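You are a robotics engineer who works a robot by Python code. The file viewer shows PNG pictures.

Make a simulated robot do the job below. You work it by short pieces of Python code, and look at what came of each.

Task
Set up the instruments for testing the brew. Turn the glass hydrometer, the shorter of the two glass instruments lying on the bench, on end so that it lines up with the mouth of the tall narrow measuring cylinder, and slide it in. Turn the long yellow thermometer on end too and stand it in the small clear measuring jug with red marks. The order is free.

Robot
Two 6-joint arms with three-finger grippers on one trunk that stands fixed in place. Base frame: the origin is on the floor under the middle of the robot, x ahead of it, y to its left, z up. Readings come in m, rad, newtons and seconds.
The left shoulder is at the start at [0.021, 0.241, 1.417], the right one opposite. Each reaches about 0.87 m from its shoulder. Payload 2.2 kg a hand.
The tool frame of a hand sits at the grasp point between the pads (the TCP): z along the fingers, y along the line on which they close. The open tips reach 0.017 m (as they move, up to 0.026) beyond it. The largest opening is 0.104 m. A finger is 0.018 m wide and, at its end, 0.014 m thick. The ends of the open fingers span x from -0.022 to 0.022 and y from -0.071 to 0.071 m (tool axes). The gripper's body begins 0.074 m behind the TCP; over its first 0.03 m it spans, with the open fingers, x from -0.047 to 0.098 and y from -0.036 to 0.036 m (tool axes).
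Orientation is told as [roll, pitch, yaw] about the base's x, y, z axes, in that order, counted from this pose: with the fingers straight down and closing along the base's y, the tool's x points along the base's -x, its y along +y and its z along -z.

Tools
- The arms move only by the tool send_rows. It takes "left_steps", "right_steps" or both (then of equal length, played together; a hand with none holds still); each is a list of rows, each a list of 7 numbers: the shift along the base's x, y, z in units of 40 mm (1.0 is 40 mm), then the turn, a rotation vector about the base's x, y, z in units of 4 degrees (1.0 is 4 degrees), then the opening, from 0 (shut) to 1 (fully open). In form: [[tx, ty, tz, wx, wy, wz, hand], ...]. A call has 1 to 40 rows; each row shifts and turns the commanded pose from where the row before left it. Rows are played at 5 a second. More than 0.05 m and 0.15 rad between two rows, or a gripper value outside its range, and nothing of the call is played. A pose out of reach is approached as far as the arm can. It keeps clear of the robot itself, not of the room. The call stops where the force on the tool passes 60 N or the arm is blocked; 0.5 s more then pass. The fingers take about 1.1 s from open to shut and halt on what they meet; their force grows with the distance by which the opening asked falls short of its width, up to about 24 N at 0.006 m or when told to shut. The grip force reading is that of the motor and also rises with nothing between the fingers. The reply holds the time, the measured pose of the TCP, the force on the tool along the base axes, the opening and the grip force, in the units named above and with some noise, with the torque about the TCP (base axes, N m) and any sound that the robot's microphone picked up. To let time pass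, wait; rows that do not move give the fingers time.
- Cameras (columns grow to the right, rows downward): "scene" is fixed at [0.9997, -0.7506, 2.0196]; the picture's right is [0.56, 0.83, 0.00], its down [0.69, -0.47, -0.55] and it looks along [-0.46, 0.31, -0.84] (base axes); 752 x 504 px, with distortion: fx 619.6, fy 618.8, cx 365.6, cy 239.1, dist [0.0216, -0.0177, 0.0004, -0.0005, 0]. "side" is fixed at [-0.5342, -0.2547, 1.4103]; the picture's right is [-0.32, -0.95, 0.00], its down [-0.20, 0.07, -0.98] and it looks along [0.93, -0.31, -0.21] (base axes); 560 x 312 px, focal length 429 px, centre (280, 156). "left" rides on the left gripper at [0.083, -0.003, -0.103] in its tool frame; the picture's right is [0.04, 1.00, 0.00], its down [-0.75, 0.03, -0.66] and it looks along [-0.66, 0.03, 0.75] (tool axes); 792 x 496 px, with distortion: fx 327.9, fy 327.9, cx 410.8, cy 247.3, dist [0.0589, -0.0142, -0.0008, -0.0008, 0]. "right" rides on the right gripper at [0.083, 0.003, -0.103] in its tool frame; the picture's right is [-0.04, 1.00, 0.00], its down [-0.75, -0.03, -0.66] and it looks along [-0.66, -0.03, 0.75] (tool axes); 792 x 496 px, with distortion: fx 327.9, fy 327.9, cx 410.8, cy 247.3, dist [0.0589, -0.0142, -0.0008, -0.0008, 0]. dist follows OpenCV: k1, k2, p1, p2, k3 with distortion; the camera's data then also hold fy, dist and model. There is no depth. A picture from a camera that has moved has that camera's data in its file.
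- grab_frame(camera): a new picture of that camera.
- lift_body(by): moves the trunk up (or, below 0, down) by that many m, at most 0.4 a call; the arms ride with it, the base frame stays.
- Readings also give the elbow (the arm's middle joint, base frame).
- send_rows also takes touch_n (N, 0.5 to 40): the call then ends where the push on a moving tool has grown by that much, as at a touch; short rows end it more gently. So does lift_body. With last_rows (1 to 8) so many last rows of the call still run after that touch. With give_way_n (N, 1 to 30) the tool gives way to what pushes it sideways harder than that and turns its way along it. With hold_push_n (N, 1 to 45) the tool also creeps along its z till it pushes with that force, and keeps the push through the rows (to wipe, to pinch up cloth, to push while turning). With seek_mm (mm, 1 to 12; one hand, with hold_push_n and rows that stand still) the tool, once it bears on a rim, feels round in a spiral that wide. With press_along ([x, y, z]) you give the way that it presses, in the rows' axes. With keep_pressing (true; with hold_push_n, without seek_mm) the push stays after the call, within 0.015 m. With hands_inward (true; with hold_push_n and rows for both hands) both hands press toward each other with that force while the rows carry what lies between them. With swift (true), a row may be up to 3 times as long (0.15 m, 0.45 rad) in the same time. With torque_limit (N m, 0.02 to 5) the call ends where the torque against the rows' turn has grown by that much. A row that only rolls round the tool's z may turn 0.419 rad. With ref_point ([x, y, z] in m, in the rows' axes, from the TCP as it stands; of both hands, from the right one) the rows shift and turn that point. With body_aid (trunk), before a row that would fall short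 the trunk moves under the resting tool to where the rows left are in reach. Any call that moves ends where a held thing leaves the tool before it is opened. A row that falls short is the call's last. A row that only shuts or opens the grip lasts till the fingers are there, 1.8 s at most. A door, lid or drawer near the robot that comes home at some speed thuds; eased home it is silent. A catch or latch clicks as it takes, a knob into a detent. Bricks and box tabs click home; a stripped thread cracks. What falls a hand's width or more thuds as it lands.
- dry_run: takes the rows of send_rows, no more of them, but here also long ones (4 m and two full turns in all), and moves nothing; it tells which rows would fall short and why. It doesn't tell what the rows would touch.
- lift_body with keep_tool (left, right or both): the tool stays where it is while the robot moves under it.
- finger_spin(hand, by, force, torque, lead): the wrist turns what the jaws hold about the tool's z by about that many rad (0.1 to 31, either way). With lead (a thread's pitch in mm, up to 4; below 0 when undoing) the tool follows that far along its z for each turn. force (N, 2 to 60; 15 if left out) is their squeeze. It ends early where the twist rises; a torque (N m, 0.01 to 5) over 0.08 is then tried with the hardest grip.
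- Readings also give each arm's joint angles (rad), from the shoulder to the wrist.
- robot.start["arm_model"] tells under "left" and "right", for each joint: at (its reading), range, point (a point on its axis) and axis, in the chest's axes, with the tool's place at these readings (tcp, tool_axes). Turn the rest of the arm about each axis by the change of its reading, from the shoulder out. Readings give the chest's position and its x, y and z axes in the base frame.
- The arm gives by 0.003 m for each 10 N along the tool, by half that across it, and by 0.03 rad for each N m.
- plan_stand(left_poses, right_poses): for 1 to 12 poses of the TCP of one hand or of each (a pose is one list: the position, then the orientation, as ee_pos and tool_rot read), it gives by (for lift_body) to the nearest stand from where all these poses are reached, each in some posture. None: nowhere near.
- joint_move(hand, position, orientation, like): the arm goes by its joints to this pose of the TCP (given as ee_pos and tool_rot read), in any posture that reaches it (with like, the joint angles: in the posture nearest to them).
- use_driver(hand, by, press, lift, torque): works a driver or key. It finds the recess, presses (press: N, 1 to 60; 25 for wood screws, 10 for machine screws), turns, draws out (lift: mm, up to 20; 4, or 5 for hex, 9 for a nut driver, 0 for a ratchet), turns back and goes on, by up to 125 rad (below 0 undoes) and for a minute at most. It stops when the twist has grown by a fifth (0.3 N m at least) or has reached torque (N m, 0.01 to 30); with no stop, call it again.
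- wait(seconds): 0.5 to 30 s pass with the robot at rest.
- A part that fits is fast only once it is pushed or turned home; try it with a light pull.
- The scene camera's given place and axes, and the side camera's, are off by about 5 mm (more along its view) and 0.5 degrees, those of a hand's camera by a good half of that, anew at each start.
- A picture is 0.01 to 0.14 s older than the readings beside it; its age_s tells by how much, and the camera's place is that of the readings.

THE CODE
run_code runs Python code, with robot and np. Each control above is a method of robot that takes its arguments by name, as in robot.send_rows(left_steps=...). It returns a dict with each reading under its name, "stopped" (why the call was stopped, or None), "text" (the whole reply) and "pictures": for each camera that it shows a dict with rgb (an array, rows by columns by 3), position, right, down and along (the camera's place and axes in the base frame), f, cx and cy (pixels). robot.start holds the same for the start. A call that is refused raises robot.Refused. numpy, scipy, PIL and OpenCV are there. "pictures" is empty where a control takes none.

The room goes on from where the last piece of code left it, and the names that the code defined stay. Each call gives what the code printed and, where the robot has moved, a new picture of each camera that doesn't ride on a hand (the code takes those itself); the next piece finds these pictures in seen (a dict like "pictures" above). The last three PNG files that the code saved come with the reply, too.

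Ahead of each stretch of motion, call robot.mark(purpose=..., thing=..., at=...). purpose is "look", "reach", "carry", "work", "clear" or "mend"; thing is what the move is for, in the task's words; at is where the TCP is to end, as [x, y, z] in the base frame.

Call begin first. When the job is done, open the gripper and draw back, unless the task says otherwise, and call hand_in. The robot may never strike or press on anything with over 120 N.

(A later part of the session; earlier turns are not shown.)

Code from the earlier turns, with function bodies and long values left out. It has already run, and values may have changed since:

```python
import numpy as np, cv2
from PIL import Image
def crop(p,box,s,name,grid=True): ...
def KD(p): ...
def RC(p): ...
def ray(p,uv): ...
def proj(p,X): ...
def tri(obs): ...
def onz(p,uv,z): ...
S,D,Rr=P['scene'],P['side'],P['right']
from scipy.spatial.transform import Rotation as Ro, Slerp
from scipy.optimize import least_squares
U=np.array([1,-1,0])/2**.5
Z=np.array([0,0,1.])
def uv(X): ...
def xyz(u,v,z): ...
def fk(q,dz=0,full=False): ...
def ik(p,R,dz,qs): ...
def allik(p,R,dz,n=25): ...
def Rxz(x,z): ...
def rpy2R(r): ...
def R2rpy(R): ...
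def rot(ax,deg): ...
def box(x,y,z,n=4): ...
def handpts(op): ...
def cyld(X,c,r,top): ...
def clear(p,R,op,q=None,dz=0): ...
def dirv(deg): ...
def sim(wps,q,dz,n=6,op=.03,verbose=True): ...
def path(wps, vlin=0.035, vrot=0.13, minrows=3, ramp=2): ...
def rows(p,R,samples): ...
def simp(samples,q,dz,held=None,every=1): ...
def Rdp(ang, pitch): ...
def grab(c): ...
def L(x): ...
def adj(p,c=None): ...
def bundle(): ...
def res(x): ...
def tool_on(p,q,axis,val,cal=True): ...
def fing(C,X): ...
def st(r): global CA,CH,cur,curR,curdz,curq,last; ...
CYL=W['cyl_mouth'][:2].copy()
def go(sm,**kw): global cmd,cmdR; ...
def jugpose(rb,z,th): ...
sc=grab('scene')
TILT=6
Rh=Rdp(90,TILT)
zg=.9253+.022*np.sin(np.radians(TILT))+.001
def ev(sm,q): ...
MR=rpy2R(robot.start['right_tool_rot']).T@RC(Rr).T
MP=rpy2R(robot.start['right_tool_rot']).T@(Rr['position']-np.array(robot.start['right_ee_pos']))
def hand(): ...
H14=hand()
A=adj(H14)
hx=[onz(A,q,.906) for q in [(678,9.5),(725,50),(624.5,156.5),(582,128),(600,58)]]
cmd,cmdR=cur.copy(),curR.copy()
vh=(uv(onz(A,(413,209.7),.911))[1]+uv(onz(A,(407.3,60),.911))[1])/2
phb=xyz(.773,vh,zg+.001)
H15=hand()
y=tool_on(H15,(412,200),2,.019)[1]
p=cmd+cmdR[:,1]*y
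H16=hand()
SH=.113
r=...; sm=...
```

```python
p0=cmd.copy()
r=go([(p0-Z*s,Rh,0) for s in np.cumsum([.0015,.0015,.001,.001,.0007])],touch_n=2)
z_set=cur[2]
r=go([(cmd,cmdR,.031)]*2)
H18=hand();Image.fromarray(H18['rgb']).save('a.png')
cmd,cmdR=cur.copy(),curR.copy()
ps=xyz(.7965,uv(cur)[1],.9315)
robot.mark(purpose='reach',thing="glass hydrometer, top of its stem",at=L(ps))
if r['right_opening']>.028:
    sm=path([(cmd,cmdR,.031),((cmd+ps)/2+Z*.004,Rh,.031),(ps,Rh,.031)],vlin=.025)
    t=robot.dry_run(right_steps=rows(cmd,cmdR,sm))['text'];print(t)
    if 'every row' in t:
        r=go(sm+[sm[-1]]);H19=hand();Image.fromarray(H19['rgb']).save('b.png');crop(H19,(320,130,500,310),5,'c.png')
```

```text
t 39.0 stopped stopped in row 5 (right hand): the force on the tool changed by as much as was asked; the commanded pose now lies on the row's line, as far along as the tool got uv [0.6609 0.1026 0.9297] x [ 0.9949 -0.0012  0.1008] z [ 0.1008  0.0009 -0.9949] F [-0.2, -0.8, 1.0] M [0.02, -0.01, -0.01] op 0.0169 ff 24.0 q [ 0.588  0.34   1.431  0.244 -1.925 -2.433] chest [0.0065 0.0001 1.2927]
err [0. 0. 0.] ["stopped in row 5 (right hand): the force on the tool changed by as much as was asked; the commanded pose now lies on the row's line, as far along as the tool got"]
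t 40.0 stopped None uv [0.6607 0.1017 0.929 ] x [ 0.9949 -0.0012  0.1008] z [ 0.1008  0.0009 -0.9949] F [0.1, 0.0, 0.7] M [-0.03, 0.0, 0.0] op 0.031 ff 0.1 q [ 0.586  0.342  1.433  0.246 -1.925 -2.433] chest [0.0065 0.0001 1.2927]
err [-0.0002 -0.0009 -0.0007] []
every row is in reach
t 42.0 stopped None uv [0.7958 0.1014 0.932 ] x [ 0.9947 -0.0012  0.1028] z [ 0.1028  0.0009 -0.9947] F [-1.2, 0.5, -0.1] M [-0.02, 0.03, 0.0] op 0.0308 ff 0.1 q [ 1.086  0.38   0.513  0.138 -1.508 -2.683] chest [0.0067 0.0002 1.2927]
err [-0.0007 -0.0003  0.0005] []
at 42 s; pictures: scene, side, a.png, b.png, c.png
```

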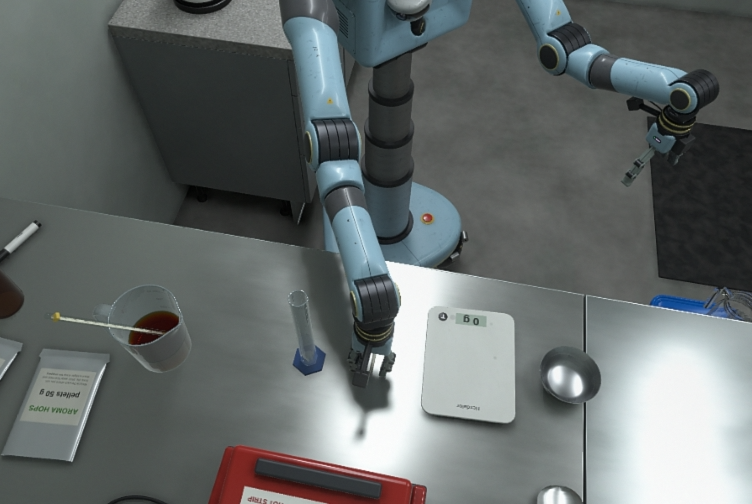

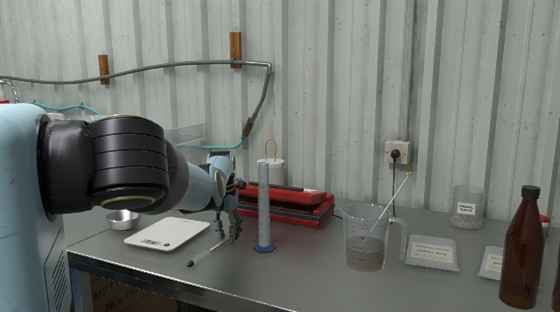

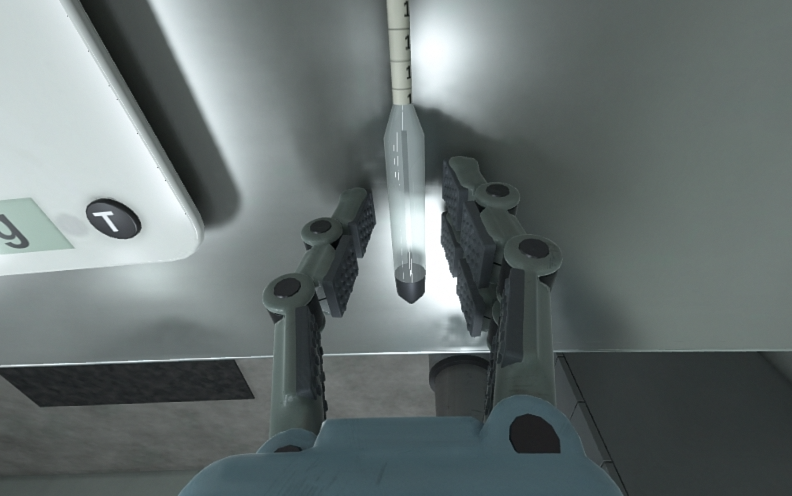

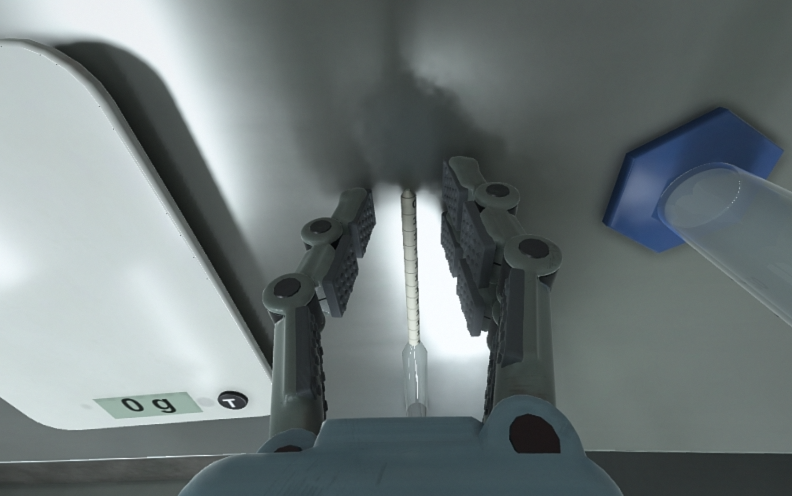

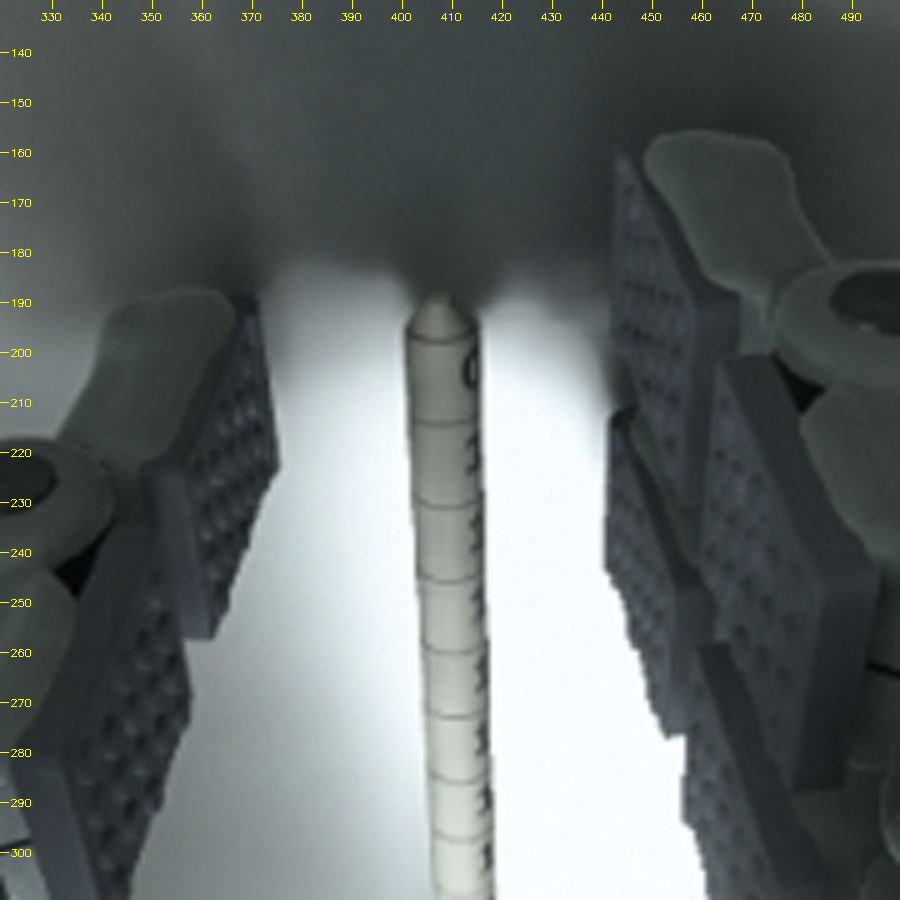

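```python
for q in ((407.5,188.5),(408,195.5),(414,343)):
    X=onz(adj(H19),q,.9102);print(uv(X),H19['R'].T@(X-H19['tcp']))
p0=cmd.copy();dl=xyz(-.0025,0,.9284-cur[2])
r=go([(p0+dl*t,Rh,.022) for t in (.4,.75,1)],touch_n=2.5)
r=go([(cmd,cmdR,0)]*4)
H20=hand();Image.fromarray(H20['rgb']).save('b.png');crop(H20,(320,130,500,310),5,'c.png')
sd=grab('side');sd['cam']='side';crop(sd,(170,190,290,280),8,'a.png')
```

```text
[0.8093 0.1028 0.9102] [ 0.0099 -0.0012  0.022 ]
[0.8059 0.1028 0.9102] [ 0.0065 -0.0012  0.0217]
[0.7066 0.1032 0.9102] [-0.0922 -0.0016  0.0112]
t 43.1 stopped None uv [0.7949 0.1027 0.9286] x [ 0.9945 -0.0012  0.1048] z [ 0.1048  0.0019 -0.9945] F [0.1, -0.8, -0.8] M [-0.01, -0.03, 0.0] op 0.0218 ff 0.0 q [ 1.073  0.379  0.524  0.14  -1.506 -2.679] chest [0.0065 0.0001 1.2927]
err [0.0009 0.0011 0.0007] []
t 44.4 stopped None uv [0.7947 0.1032 0.9291] x [ 0.9945 -0.0012  0.1048] z [ 0.1048  0.0019 -0.9945] F [-0.3, 0.4, 0.4] M [0.02, -0.01, 0.04] op 0.0082 ff 23.8 q [ 1.073  0.377  0.525  0.14  -1.51  -2.679] chest [0.0066 0.0001 1.2927]
err [0.0007 0.0015 0.0012] []
at 44 s; pictures: scene, side, b.png, c.png, a.png
```

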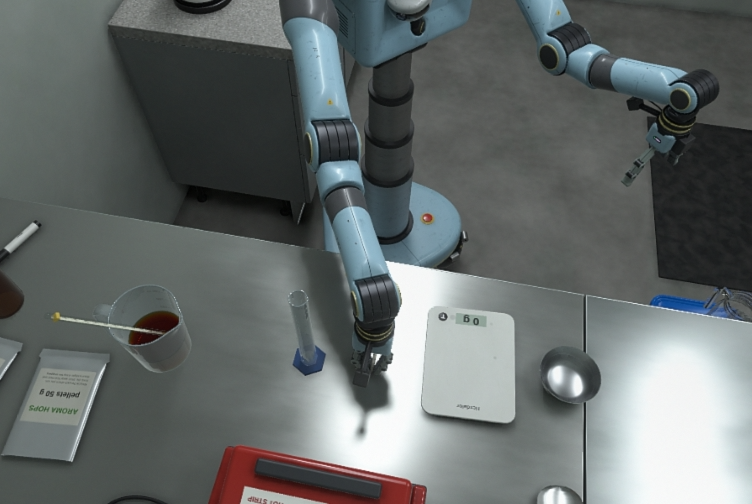

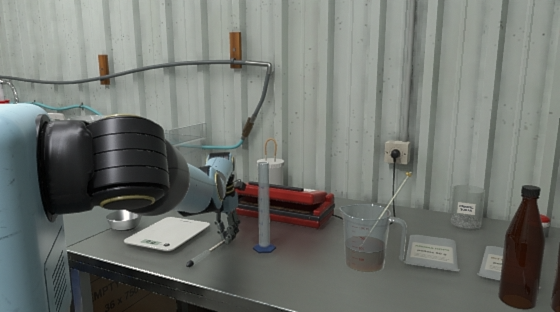

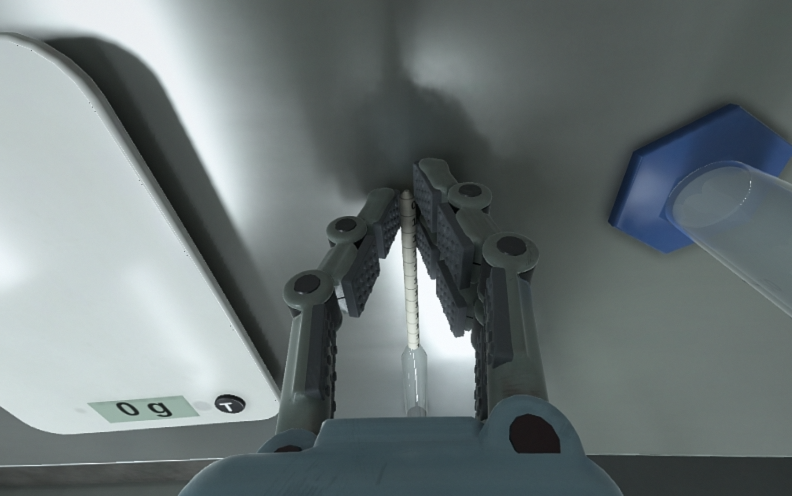

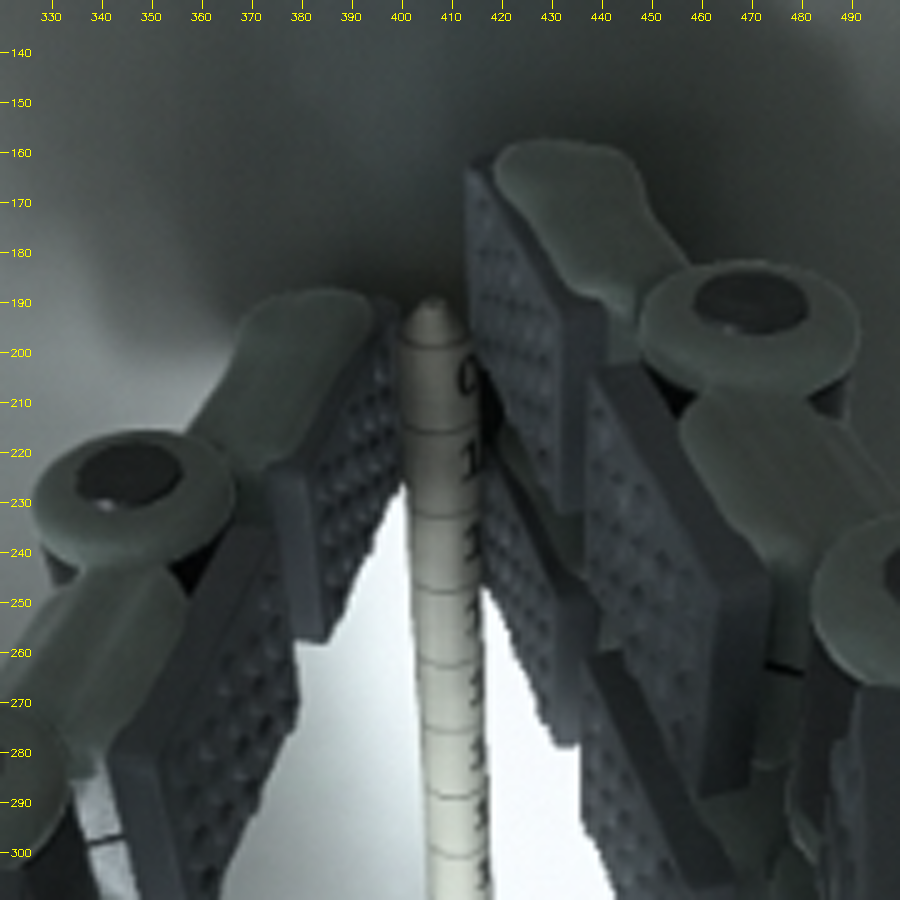

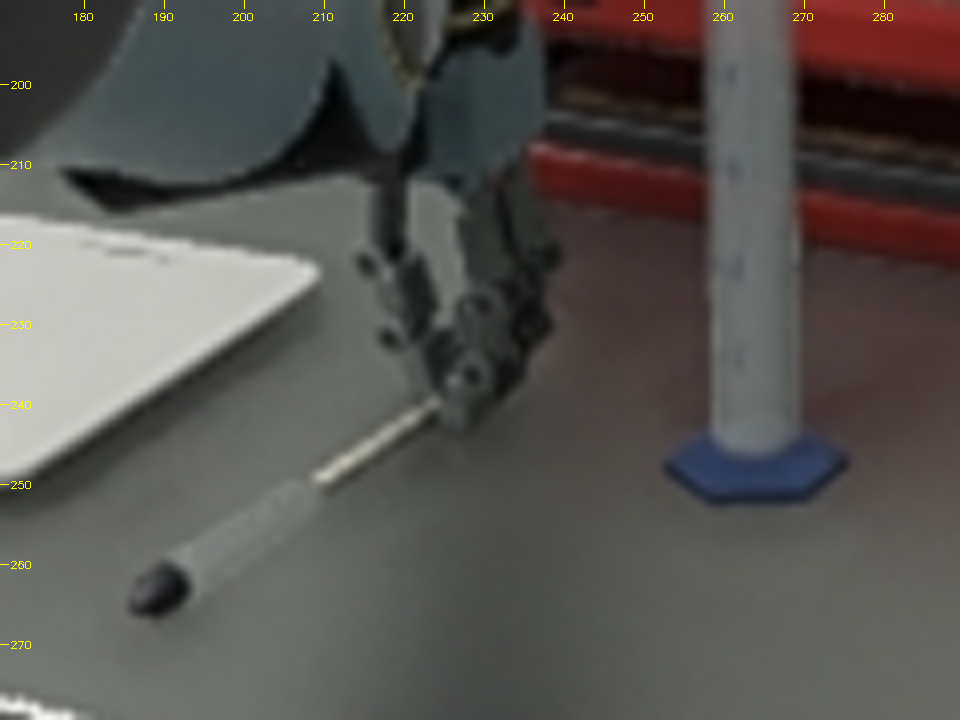

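```python
hT=curR.T@U;topT=curR.T@(xyz(.8093,uv(cur)[1],.9102)-cur);tipH=topT-.2*hT;print(hT,topT,tipH)
HY=np.array([topT+(tipH-topT)*t for t in np.linspace(0,1,12)])
def hpose(u,v,z,el,ang=90):
    R=Rdp(ang,el+TILT);return (xyz(u,v,z)-R@tipH,R,0)
cu,cv=.8008,-.0188;ZM=1.1517
cmd,cmdR=cur.copy(),curR.copy()
robot.mark(purpose='carry',thing='glass hydrometer',at=L(hpose(cu,cv,.99,90)[0]))
w1=hpose(.612,.103,.925,14)
sm=path([(cmd,cmdR,0),w1],vlin=.02,vrot=.08)
sm2=path([w1,hpose(.66,.10,.98,50),hpose(.745,.065,1.10,82),hpose(.785,.02,1.168,90),hpose(cu,cv,ZM+.022,90)],vlin=.03,vrot=.11)
q=simp(sm,curq,0,HY,2);simp(sm2,q,0,HY,2)
t=robot.dry_run(right_steps=rows(cmd,cmdR,sm+sm2))['text'];print(t)
if 'every row' in t:
    r=go(sm);H21=hand();Image.fromarray(H21['rgb']).save('b.png')
    sd=grab('side');sd['cam']='side';crop(sd,(170,180,290,280),8,'a.png');print(proj(adj(sd),cur+curR@tipH))
```

```text
[ 0.9945 -0.001   0.1048] [0.0125 0.     0.0203] [-0.1864  0.0002 -0.0006]
0 [0.794 0.103 0.934] [ 1.05  0.38  0.59  0.14 -1.53 -2.67] e0.000 st0.06 jug0.3 cyl0.063 bench0.005 arm0.053 held[0.341 0.106 0.011]
2 [0.791 0.103 0.959] [ 0.93  0.38  0.88  0.12 -1.61 -2.62] e0.000 st0.15 jug0.304 cyl0.066 bench0.028 arm0.065 held[0.341 0.106 0.017]
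4 [0.788 0.103 0.983] [ 0.86  0.38  1.07  0.09 -1.65 -2.59] e0.000 st0.07 jug0.308 cyl0.07 bench0.052 arm0.08 held[0.341 0.106 0.024]
5 [0.787 0.103 0.988] [ 0.84  0.38  1.11  0.08 -1.66 -2.58] e0.000 st0.03 jug0.309 cyl0.071 bench0.056 arm0.084 held[0.341 0.106 0.025]
0 [0.786 0.103 0.996] [ 0.82  0.38  1.16  0.07 -1.66 -2.58] e0.000 st0.06 jug0.31 cyl0.072 bench0.063 arm0.09 held[0.341 0.106 0.026]
2 [0.779 0.103 1.034] [ 0.75  0.37  1.39 -0.03 -1.67 -2.55] e0.000 st0.13 jug0.315 cyl0.078 bench0.101 arm0.123 held[0.341 0.105 0.036]
4 [0.771 0.102 1.084] [ 0.69  0.35  1.59 -0.16 -1.64 -2.55] e0.000 st0.09 jug0.32 cyl0.078 bench0.15 arm0.162 held[0.342 0.105 0.054]
6 [0.765 0.1   1.136] [ 0.66  0.33  1.73 -0.3  -1.58 -2.58] e0.000 st0.07 jug0.327 cyl0.079 bench0.203 arm0.195 held[0.348 0.103 0.081]
8 [0.759 0.094 1.188] [ 0.63  0.32  1.85 -0.43 -1.49 -2.6 ] e0.000 st0.06 jug0.336 cyl0.084 bench0.258 arm0.218 held[0.346 0.102 0.115]
10 [0.754 0.08  1.243] [ 0.61  0.35  1.94 -0.51 -1.38 -2.6 ] e0.000 st0.05 jug0.347 cyl0.097 bench0.298 arm0.23 held[0.332 0.096 0.159]
12 [0.753 0.061 1.297] [ 0.63  0.42  1.99 -0.52 -1.31 -2.6 ] e0.000 st0.04 jug0.361 cyl0.135 bench0.338 arm0.233 held[0.314 0.076 0.211]
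14 [0.762 0.032 1.346] [ 0.66  0.56  2.   -0.45 -1.28 -2.56] e0.000 st0.08 jug0.363 cyl0.166 bench0.373 arm0.227 held[0.296 0.041 0.26 ]
16 [ 0.778 -0.01   1.359] [ 0.61  0.78  2.01 -0.3  -1.29 -2.43] e0.000 st0.10 jug0.338 cyl0.165 bench0.385 arm0.222 held[0.262 0.023 0.273]
17 [ 0.782 -0.019  1.359] [ 0.6   0.83  2.   -0.27 -1.28 -2.39] e0.000 st0.05 jug0.332 cyl0.163 bench0.385 arm0.222 held[0.254 0.024 0.274]
every row is in reach
t 45.9 stopped None uv [0.7875 0.1023 0.9877] x [ 0.9373 -0.0002  0.3485] z [ 0.3485 -0.0021 -0.9373] F [0.1, -0.1, -1.0] M [-0.01, 0.0, -0.01] op 0.0082 ff 24.2 q [ 0.836  0.386  1.122  0.082 -1.66  -2.581] chest [0.0066 0.0002 1.2927]
err [ 0.0001 -0.0009 -0.0004] []
[[187.4369 259.6104]]
at 46 s; pictures: scene, side, b.png, a.png
```

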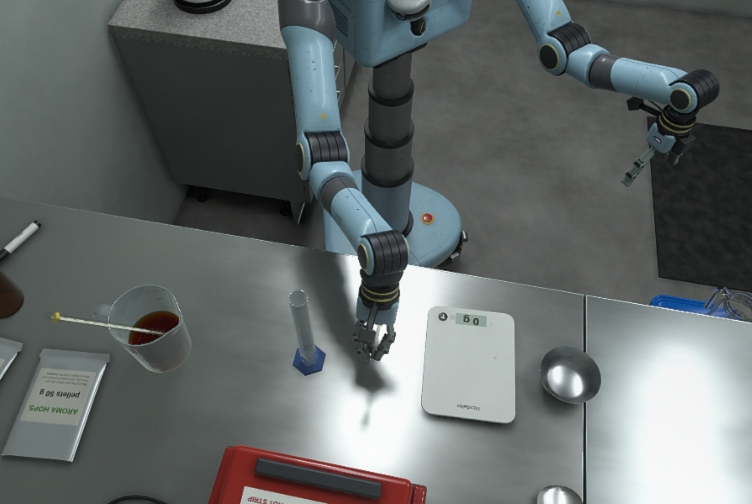

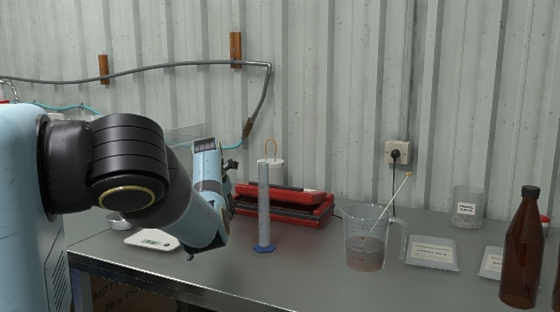

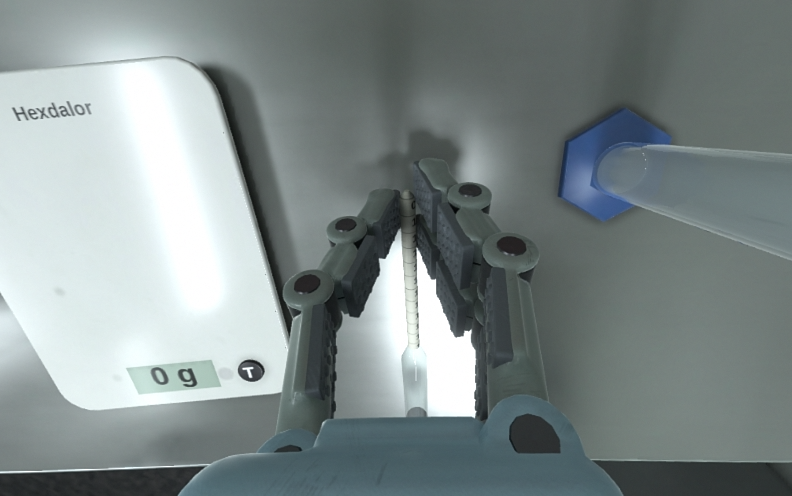

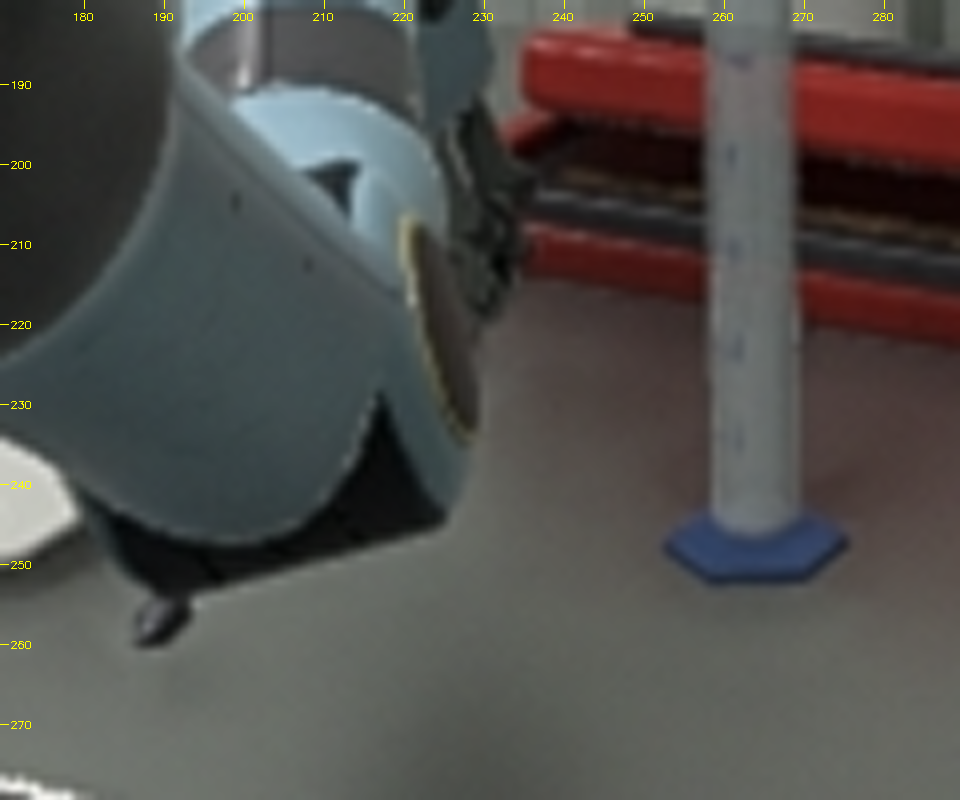

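```python
r=go(sm2+[sm2[-1]])
def look():
    global sc,sd,HH
    HH=hand();sc=grab('scene');sc['cam']='scene';sd=grab('side');sd['cam']='side'
look();H22=HH
T=cur+curR@tipH;print(uv(T),proj(adj(sc),T),proj(adj(sd),T),proj(adj(HH),T),proj(adj(HH),xyz(cu,cv,ZM)))
crop(sc,(240,180,350,320),7,'a.png');crop(sd,(220,60,310,190),7,'b.png');Image.fromarray(HH['rgb']).save('c.png')
```

```text
t 50.1 stopped None uv [ 0.7812 -0.0202  1.359 ] x [-0.1076  0.0028  0.9942] z [0.9942 0.0031 0.1075] F [0.3, -0.6, -0.4] M [-0.02, 0.03, -0.02] op 0.0082 ff 23.9 q [ 0.588  0.85   2.011 -0.26  -1.281 -2.384] chest [0.0066 0.0002 1.2927]
err [-0.0007 -0.0016 -0.0001] []
[ 0.8006 -0.021   1.1736] [[295.1203 290.425 ]] [[263.7911 154.7737]] [[422.0767 427.5626]] [[419.7655 441.8415]]
at 50 s; pictures: scene, side, a.png, b.png, c.png
```

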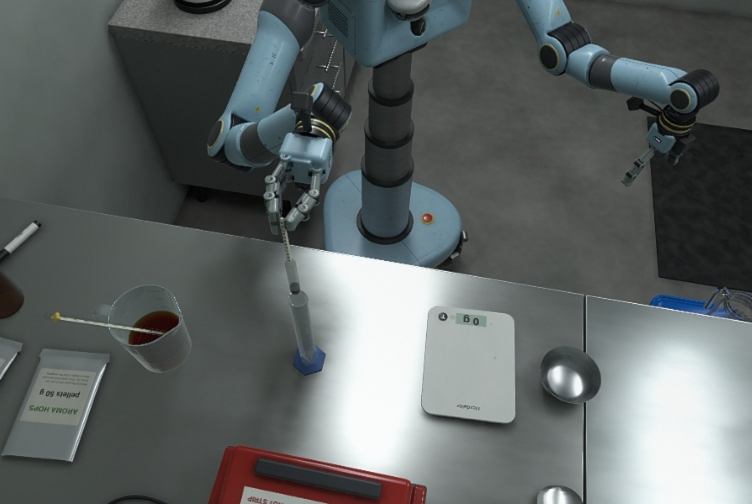

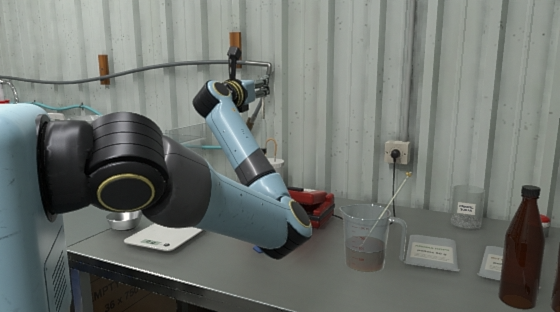

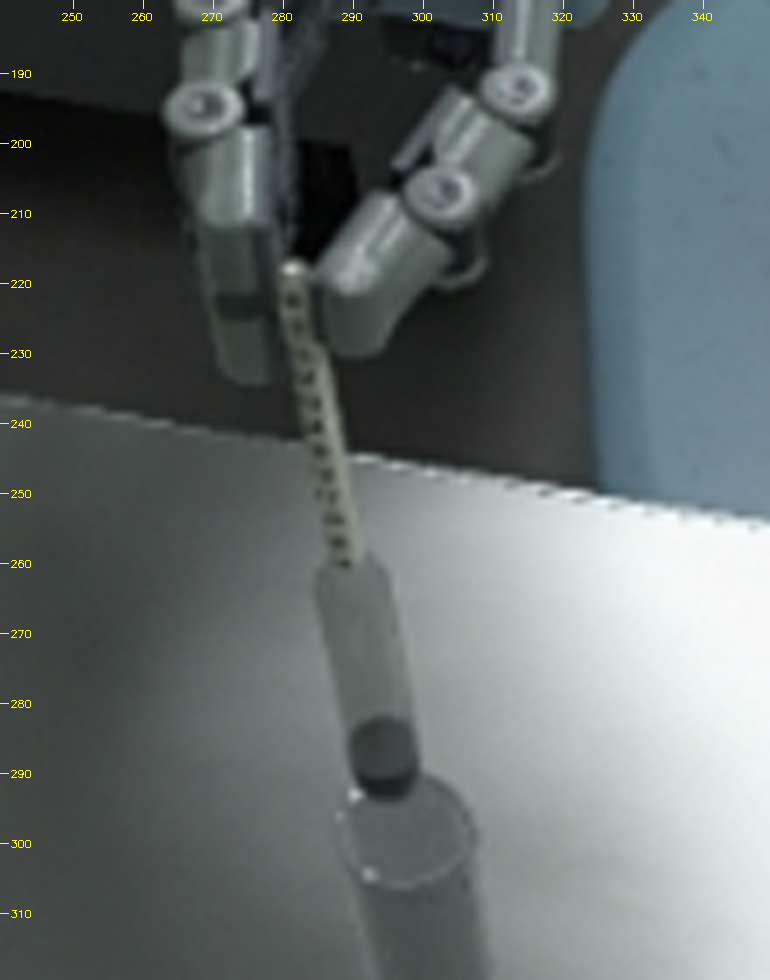

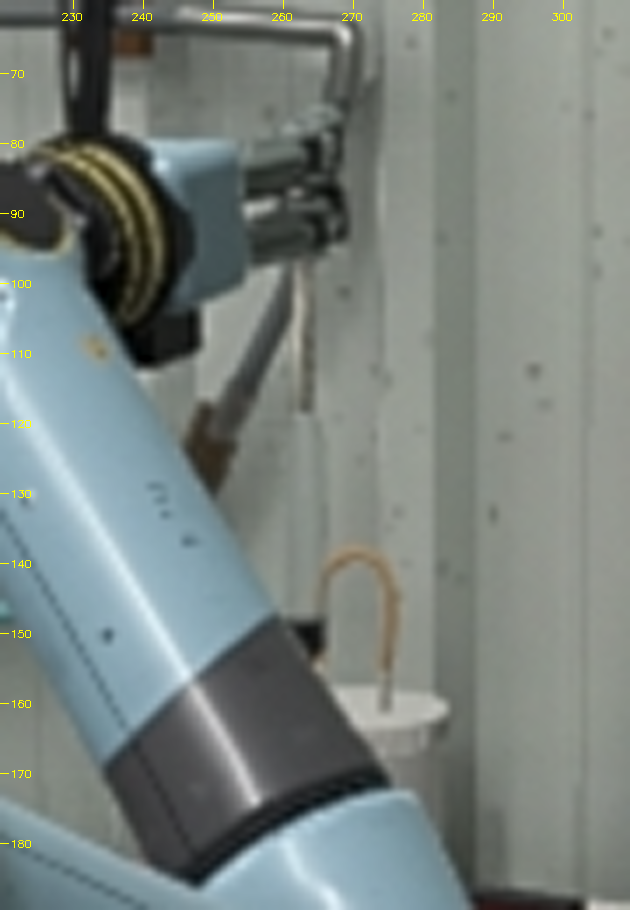

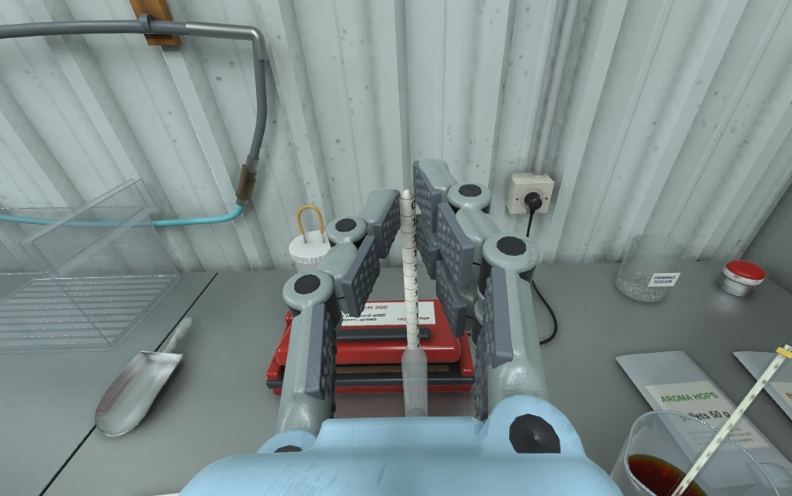

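```python
a,b=adj(sc),adj(sd)
col,e=tri([(a,(294.3,286.1)),(b,(263.1,148.3))]);print('collar',uv(col),e,uv(cur+curR@(tipH+.02*hT)))
nk,e=tri([(a,(289.2,259.3)),(b,(263.3,118.3))]);print('neck',uv(nk),e,uv(cur+curR@(tipH+.1*hT)))
mo,e=tri([(a,(297.7,297.8)),(b,(263,162.7))]);print('mouth',uv(mo),e)
print('top',proj(a,cur+curR@topT))
print('collar by height',uv(onz(a,(294.3,286.1),(cur+curR@(tipH+.02*hT))[2])),'mouth',uv(onz(a,(297.7,297.8),ZM)))
print('mouth outer dia',np.linalg.norm(onz(a,(287.7,297),ZM)-onz(a,(307.7,299),ZM)))
crop(sc,(275,270,320,315),18,'a.png');crop(D,(245,145,290,190),18,'b.png');crop(sd,(245,135,290,180),18,'c.png')
```

```text
collar [ 0.8021 -0.0193  1.1909] [array([ 0.6, -0.2]), array([0.4, 0. ])] [ 0.8006 -0.0209  1.1936]
neck [ 0.8041 -0.0189  1.2719] [array([ 0.2, -0.1]), array([0.1, 0. ])] [ 0.8003 -0.0206  1.2736]
mouth [ 0.801  -0.0185  1.1512] [array([ 0.2, -0.1]), array([0.1, 0. ])]
top [[281.3212 214.7536]]
collar by height [ 0.8039 -0.0195  1.1936] mouth [ 0.8014 -0.0187  1.1517]
mouth outer dia 0.03202068084143542
at 50 s; pictures: a.png, b.png, c.png
```

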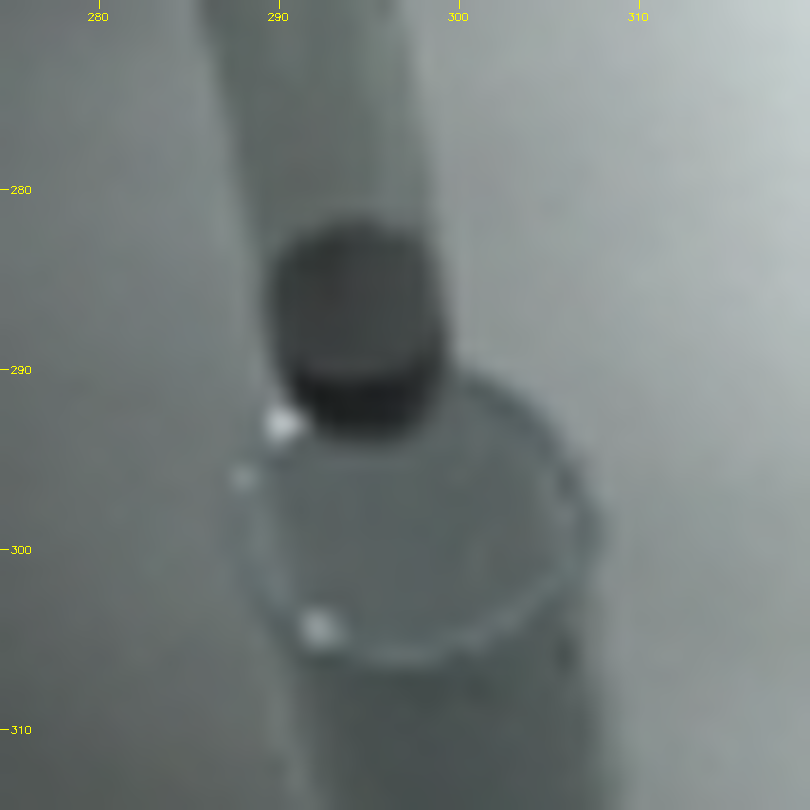

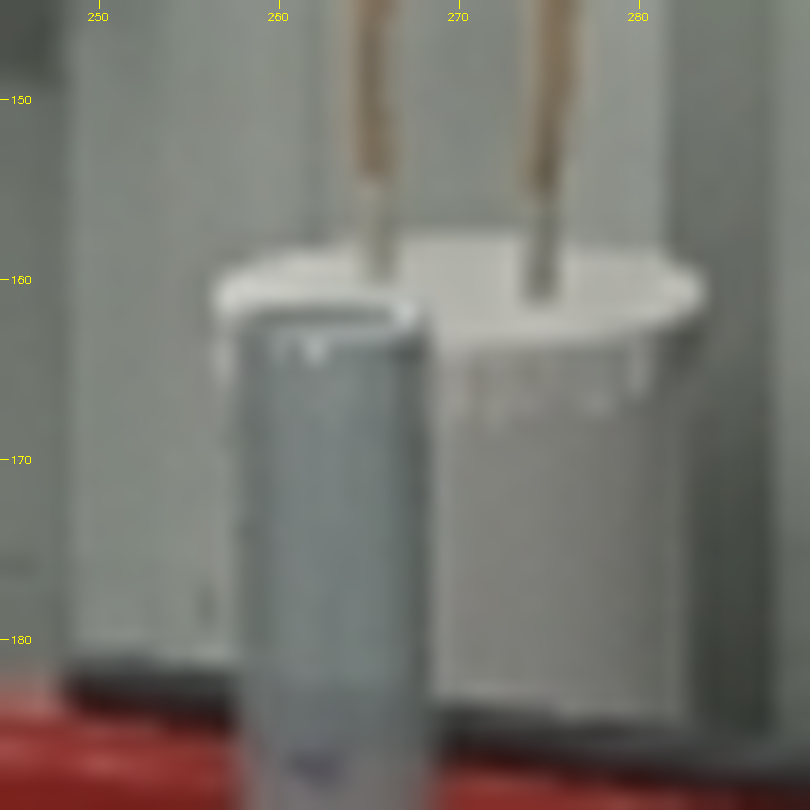

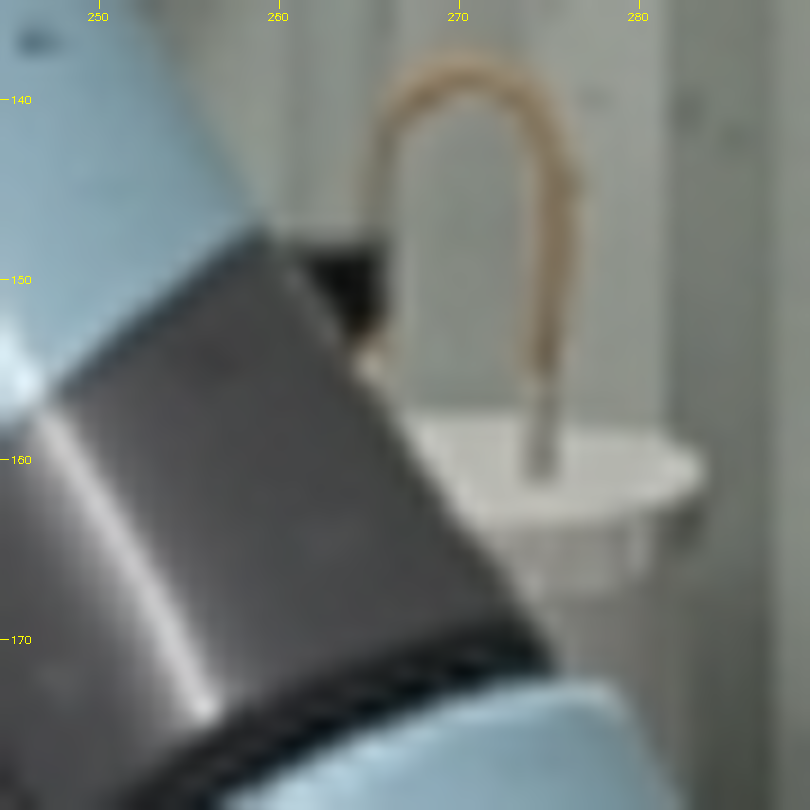

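```python
c=xyz(-.0015,.0008,0);p0=cmd.copy()
sm=[(p0+c*min(1,(i+1)/2)-Z*s,cmdR,0) for i,s in enumerate(np.cumsum([.004,.007,.008,.008,.009,.01,.01,.01,.008,.004]))]
r=go(sm);look()
print(proj(adj(HH),xyz(cu,cv,ZM)))
crop(sc,(250,230,350,385),6,'a.png');crop(HH,(350,290,480,425),7,'b.png')
```

```text
t 52.5 stopped None uv [ 0.7818 -0.019   1.2803] x [-0.1076  0.0025  0.9942] z [0.9942 0.0011 0.1076] F [0.5, -0.1, 0.2] M [-0.03, -0.01, 0.0] op 0.0082 ff 23.7 q [ 0.37   0.85   2.018 -0.394 -1.199 -2.189] chest [ 0.0063 -0.0001  1.2927]
err [ 0.0014 -0.0012 -0.0008] []
[[417.5139 381.2169]]
at 52 s; pictures: scene, side, a.png, b.png
```

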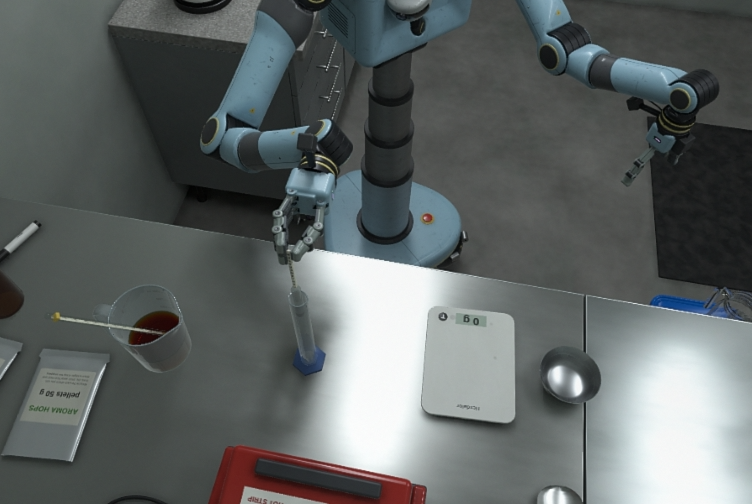

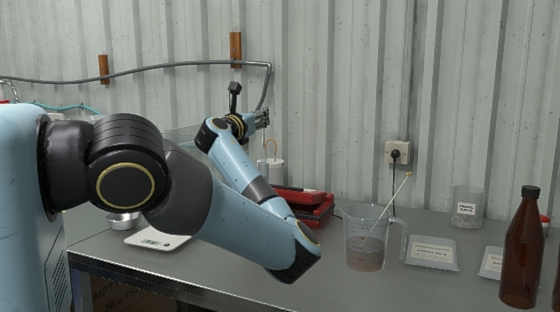

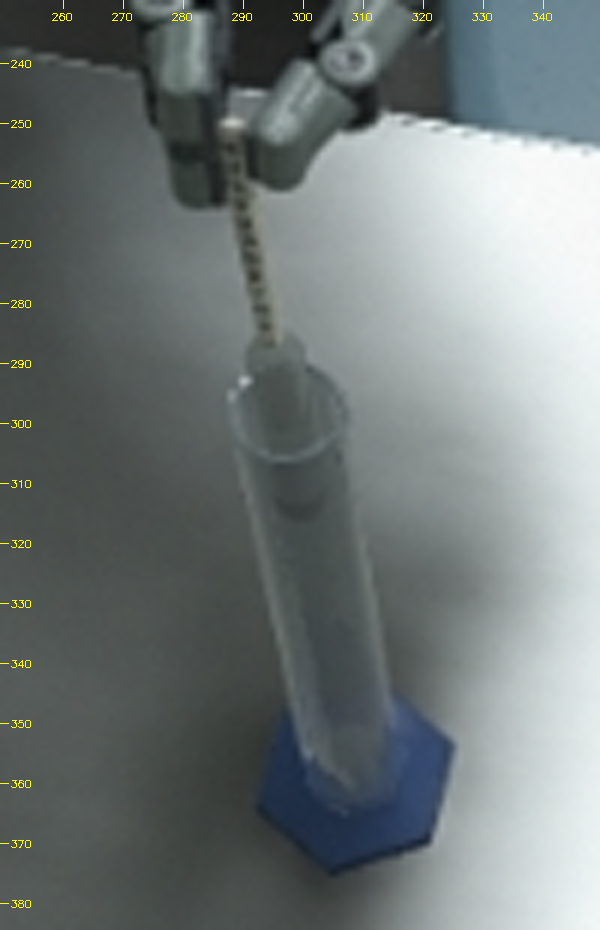

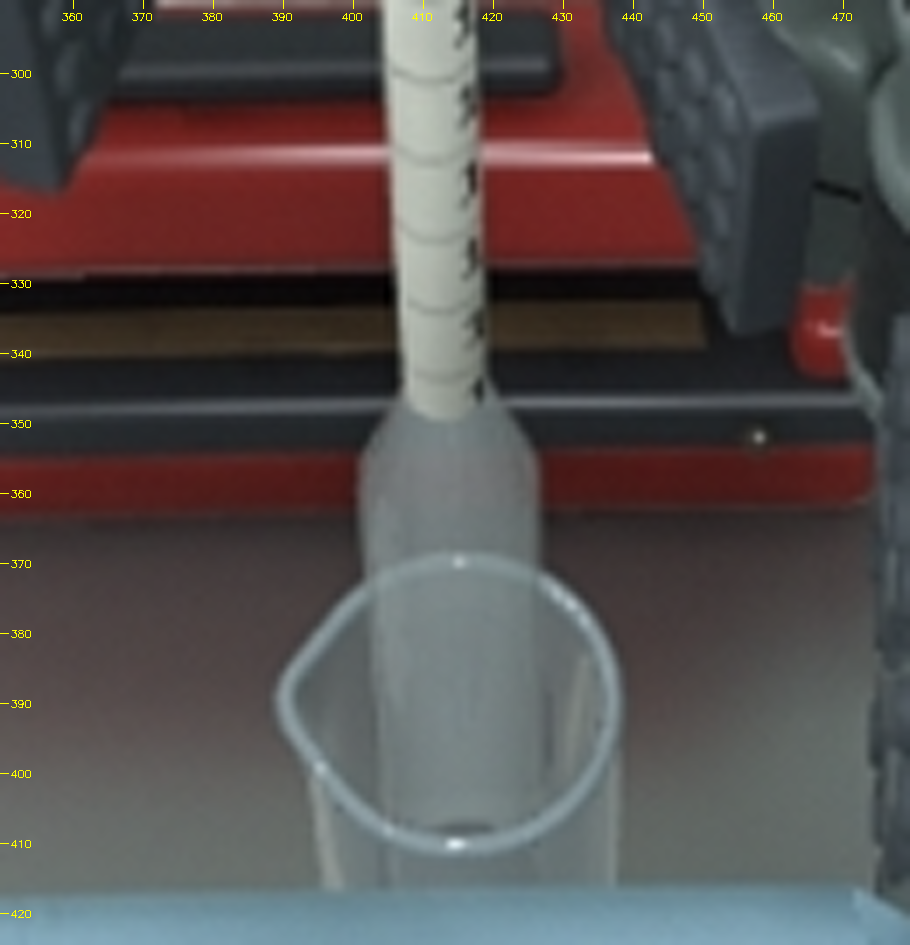

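```python
c=xyz(-.0027,0,0);p0=cmd.copy();tot=cur[2]-1.181
w=np.array([3,7,11,13,13,13,13,11,8,5,2.5]);w=np.cumsum(w)/w.sum()*tot
sm=[(p0+c*min(1,(i+1)/3)-Z*s,cmdR,0) for i,s in enumerate(w)]
t=robot.dry_run(right_steps=rows(cmd,cmdR,sm))['text'];print(t)
if 'every row' in t:
    r=go(sm);look()
    print(proj(adj(HH),xyz(cu,cv,ZM)),uv(HH['tcp']))
    crop(sc,(250,230,350,385),6,'a.png');crop(HH,(330,170,490,340),6,'b.png');crop(sd,(225,125,300,265),7,'c.png')
```

```text
every row is in reach
t 54.9 stopped None uv [ 0.7777 -0.0192  1.1812] x [-0.1065  0.0033  0.9943] z [0.9943 0.0042 0.1065] F [-0.1, -0.3, -0.4] M [-0.02, -0.01, -0.03] op 0.0082 ff 23.9 q [ 0.175  0.752  1.95  -0.625 -1.065 -1.995] chest [ 0.0064 -0.      1.2927]
err [-0.     -0.0014 -0.0006] []
[[413.4974 261.2208]] [ 0.7791 -0.0187  1.1799]
at 55 s; pictures: scene, side, a.png, b.png, c.png
```

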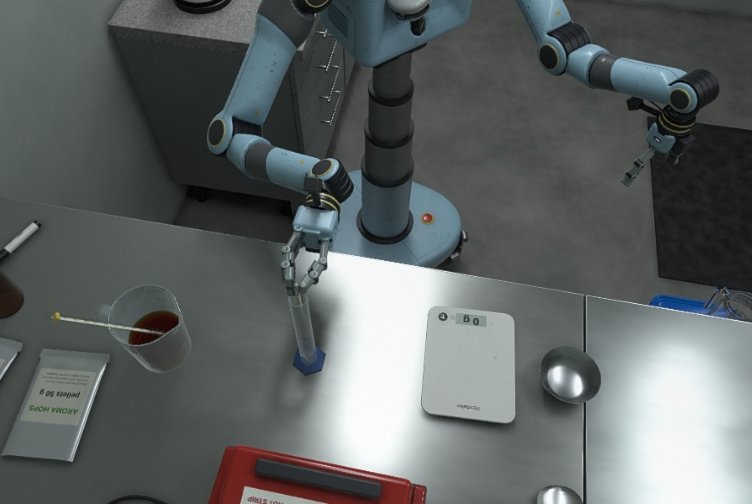

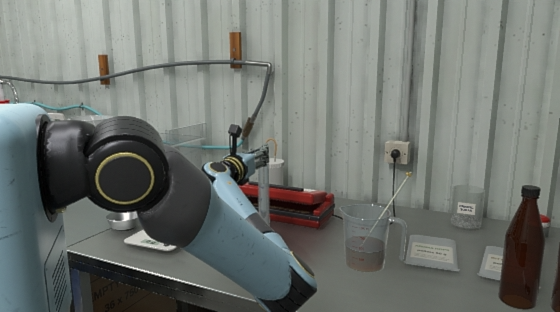

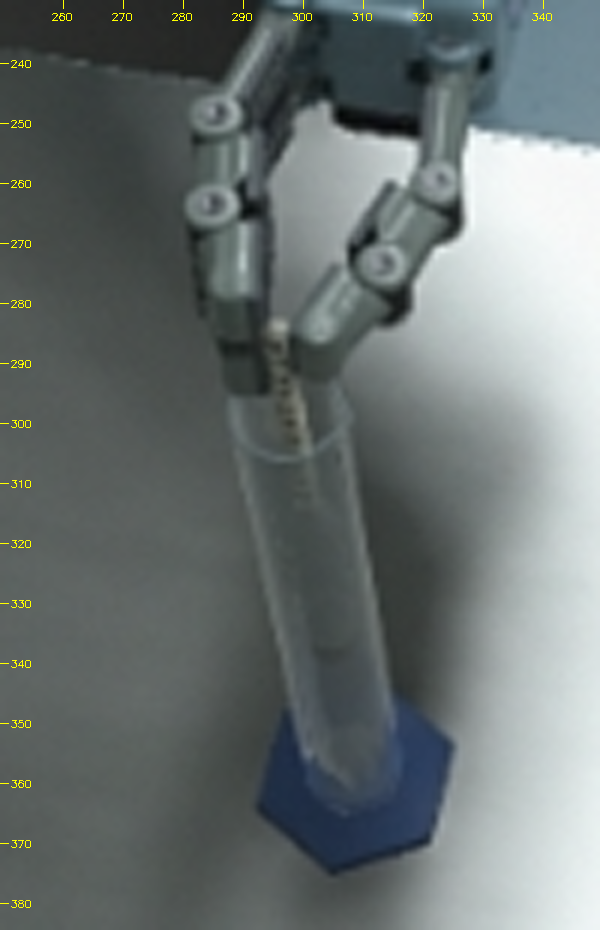

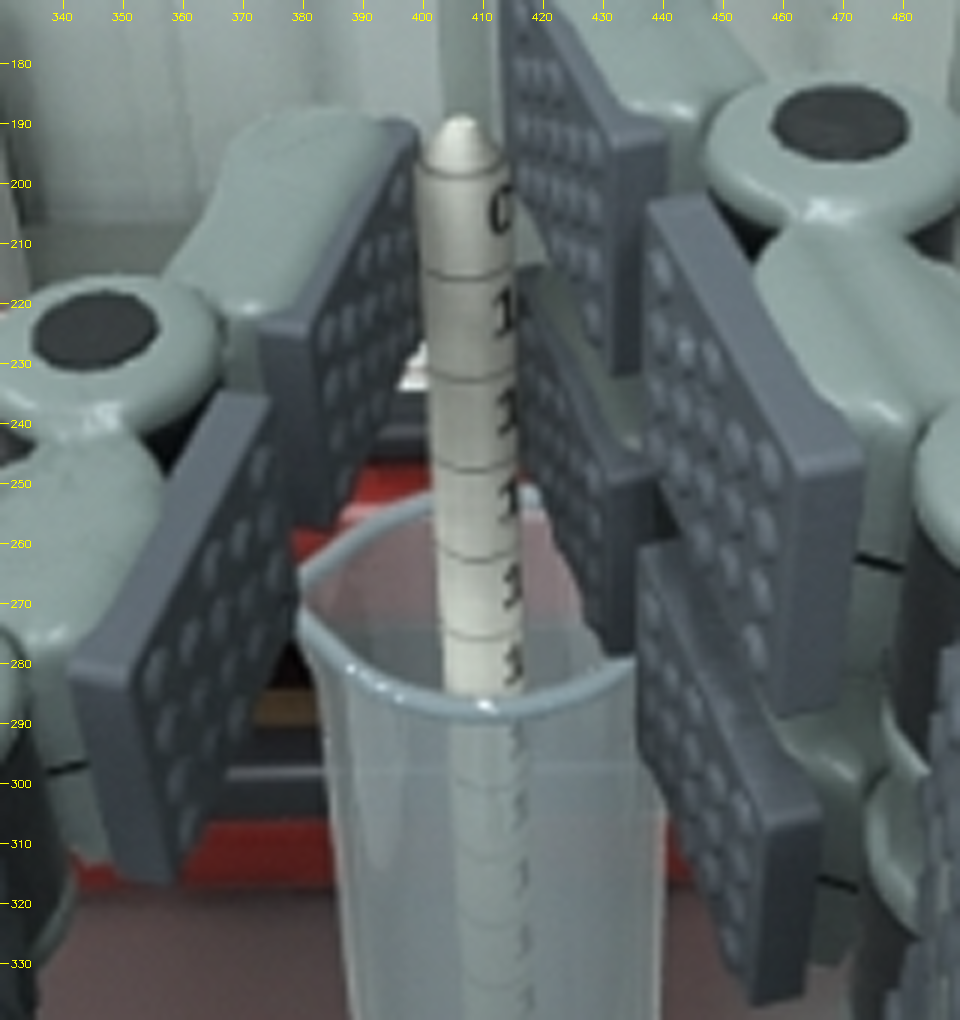

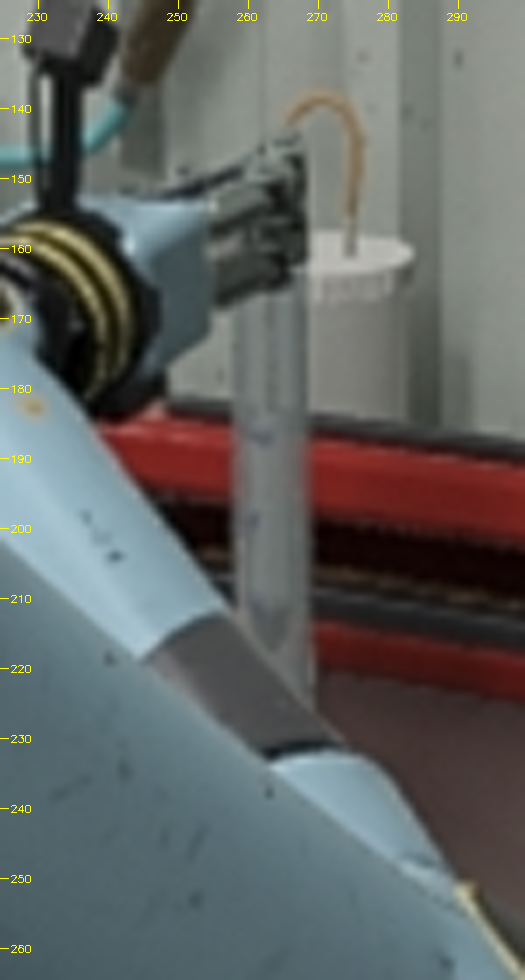

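```python
A=adj(HH);tc=HH['tcp']
rimq=[(410.5,287.3),(396,285.3),(388.5,281),(424,285),(433,281.3),(401,252.8),(418,251.8)]
def rs(x,rad): return [np.linalg.norm(onz(A,q,x[2])[:2]-x[:2])-rad for q in rimq]
for rad in (.014,.0145,.015):
    f=least_squares(rs,np.r_[CYL,1.15],args=(rad,),x_scale=.01);print(rad,'rim rel tcp',uv(f.x-tc),np.abs(f.fun).max())
# tube radius from its foot in the earlier close picture
o1,v1=ray(adj(H14),(720,65));o2,v2=ray(adj(H14),(700,157))
for o,v in((o1,v1),(o2,v2)):
    n=np.cross(v,Z);n/=np.linalg.norm(n);print((xyz(.8003,-.0189,1)-o)@n)
for u in (.798,.7995,.801):
    o,v=ray(A,(411,268.3));X=o+v*(u-o@U)/(v@U);print(u,uv(X-tc))
```

```text
0.014 rim rel tcp [ 0.0145  0.001  -0.0269] 0.00023954918874618397
0.0145 rim rel tcp [ 0.019   0.0011 -0.0305] 0.0002481045138299186
0.015 rim rel tcp [ 0.0234  0.0012 -0.0341] 0.00025665983747715296
0.015160185649544059
-0.015407002420277678
0.798 [ 0.0189  0.0012 -0.0305]
0.7995 [ 0.0204  0.0013 -0.0317]
0.801 [ 0.0219  0.0013 -0.0329]
at 55 s; pictures: none, as the robot has not moved
```

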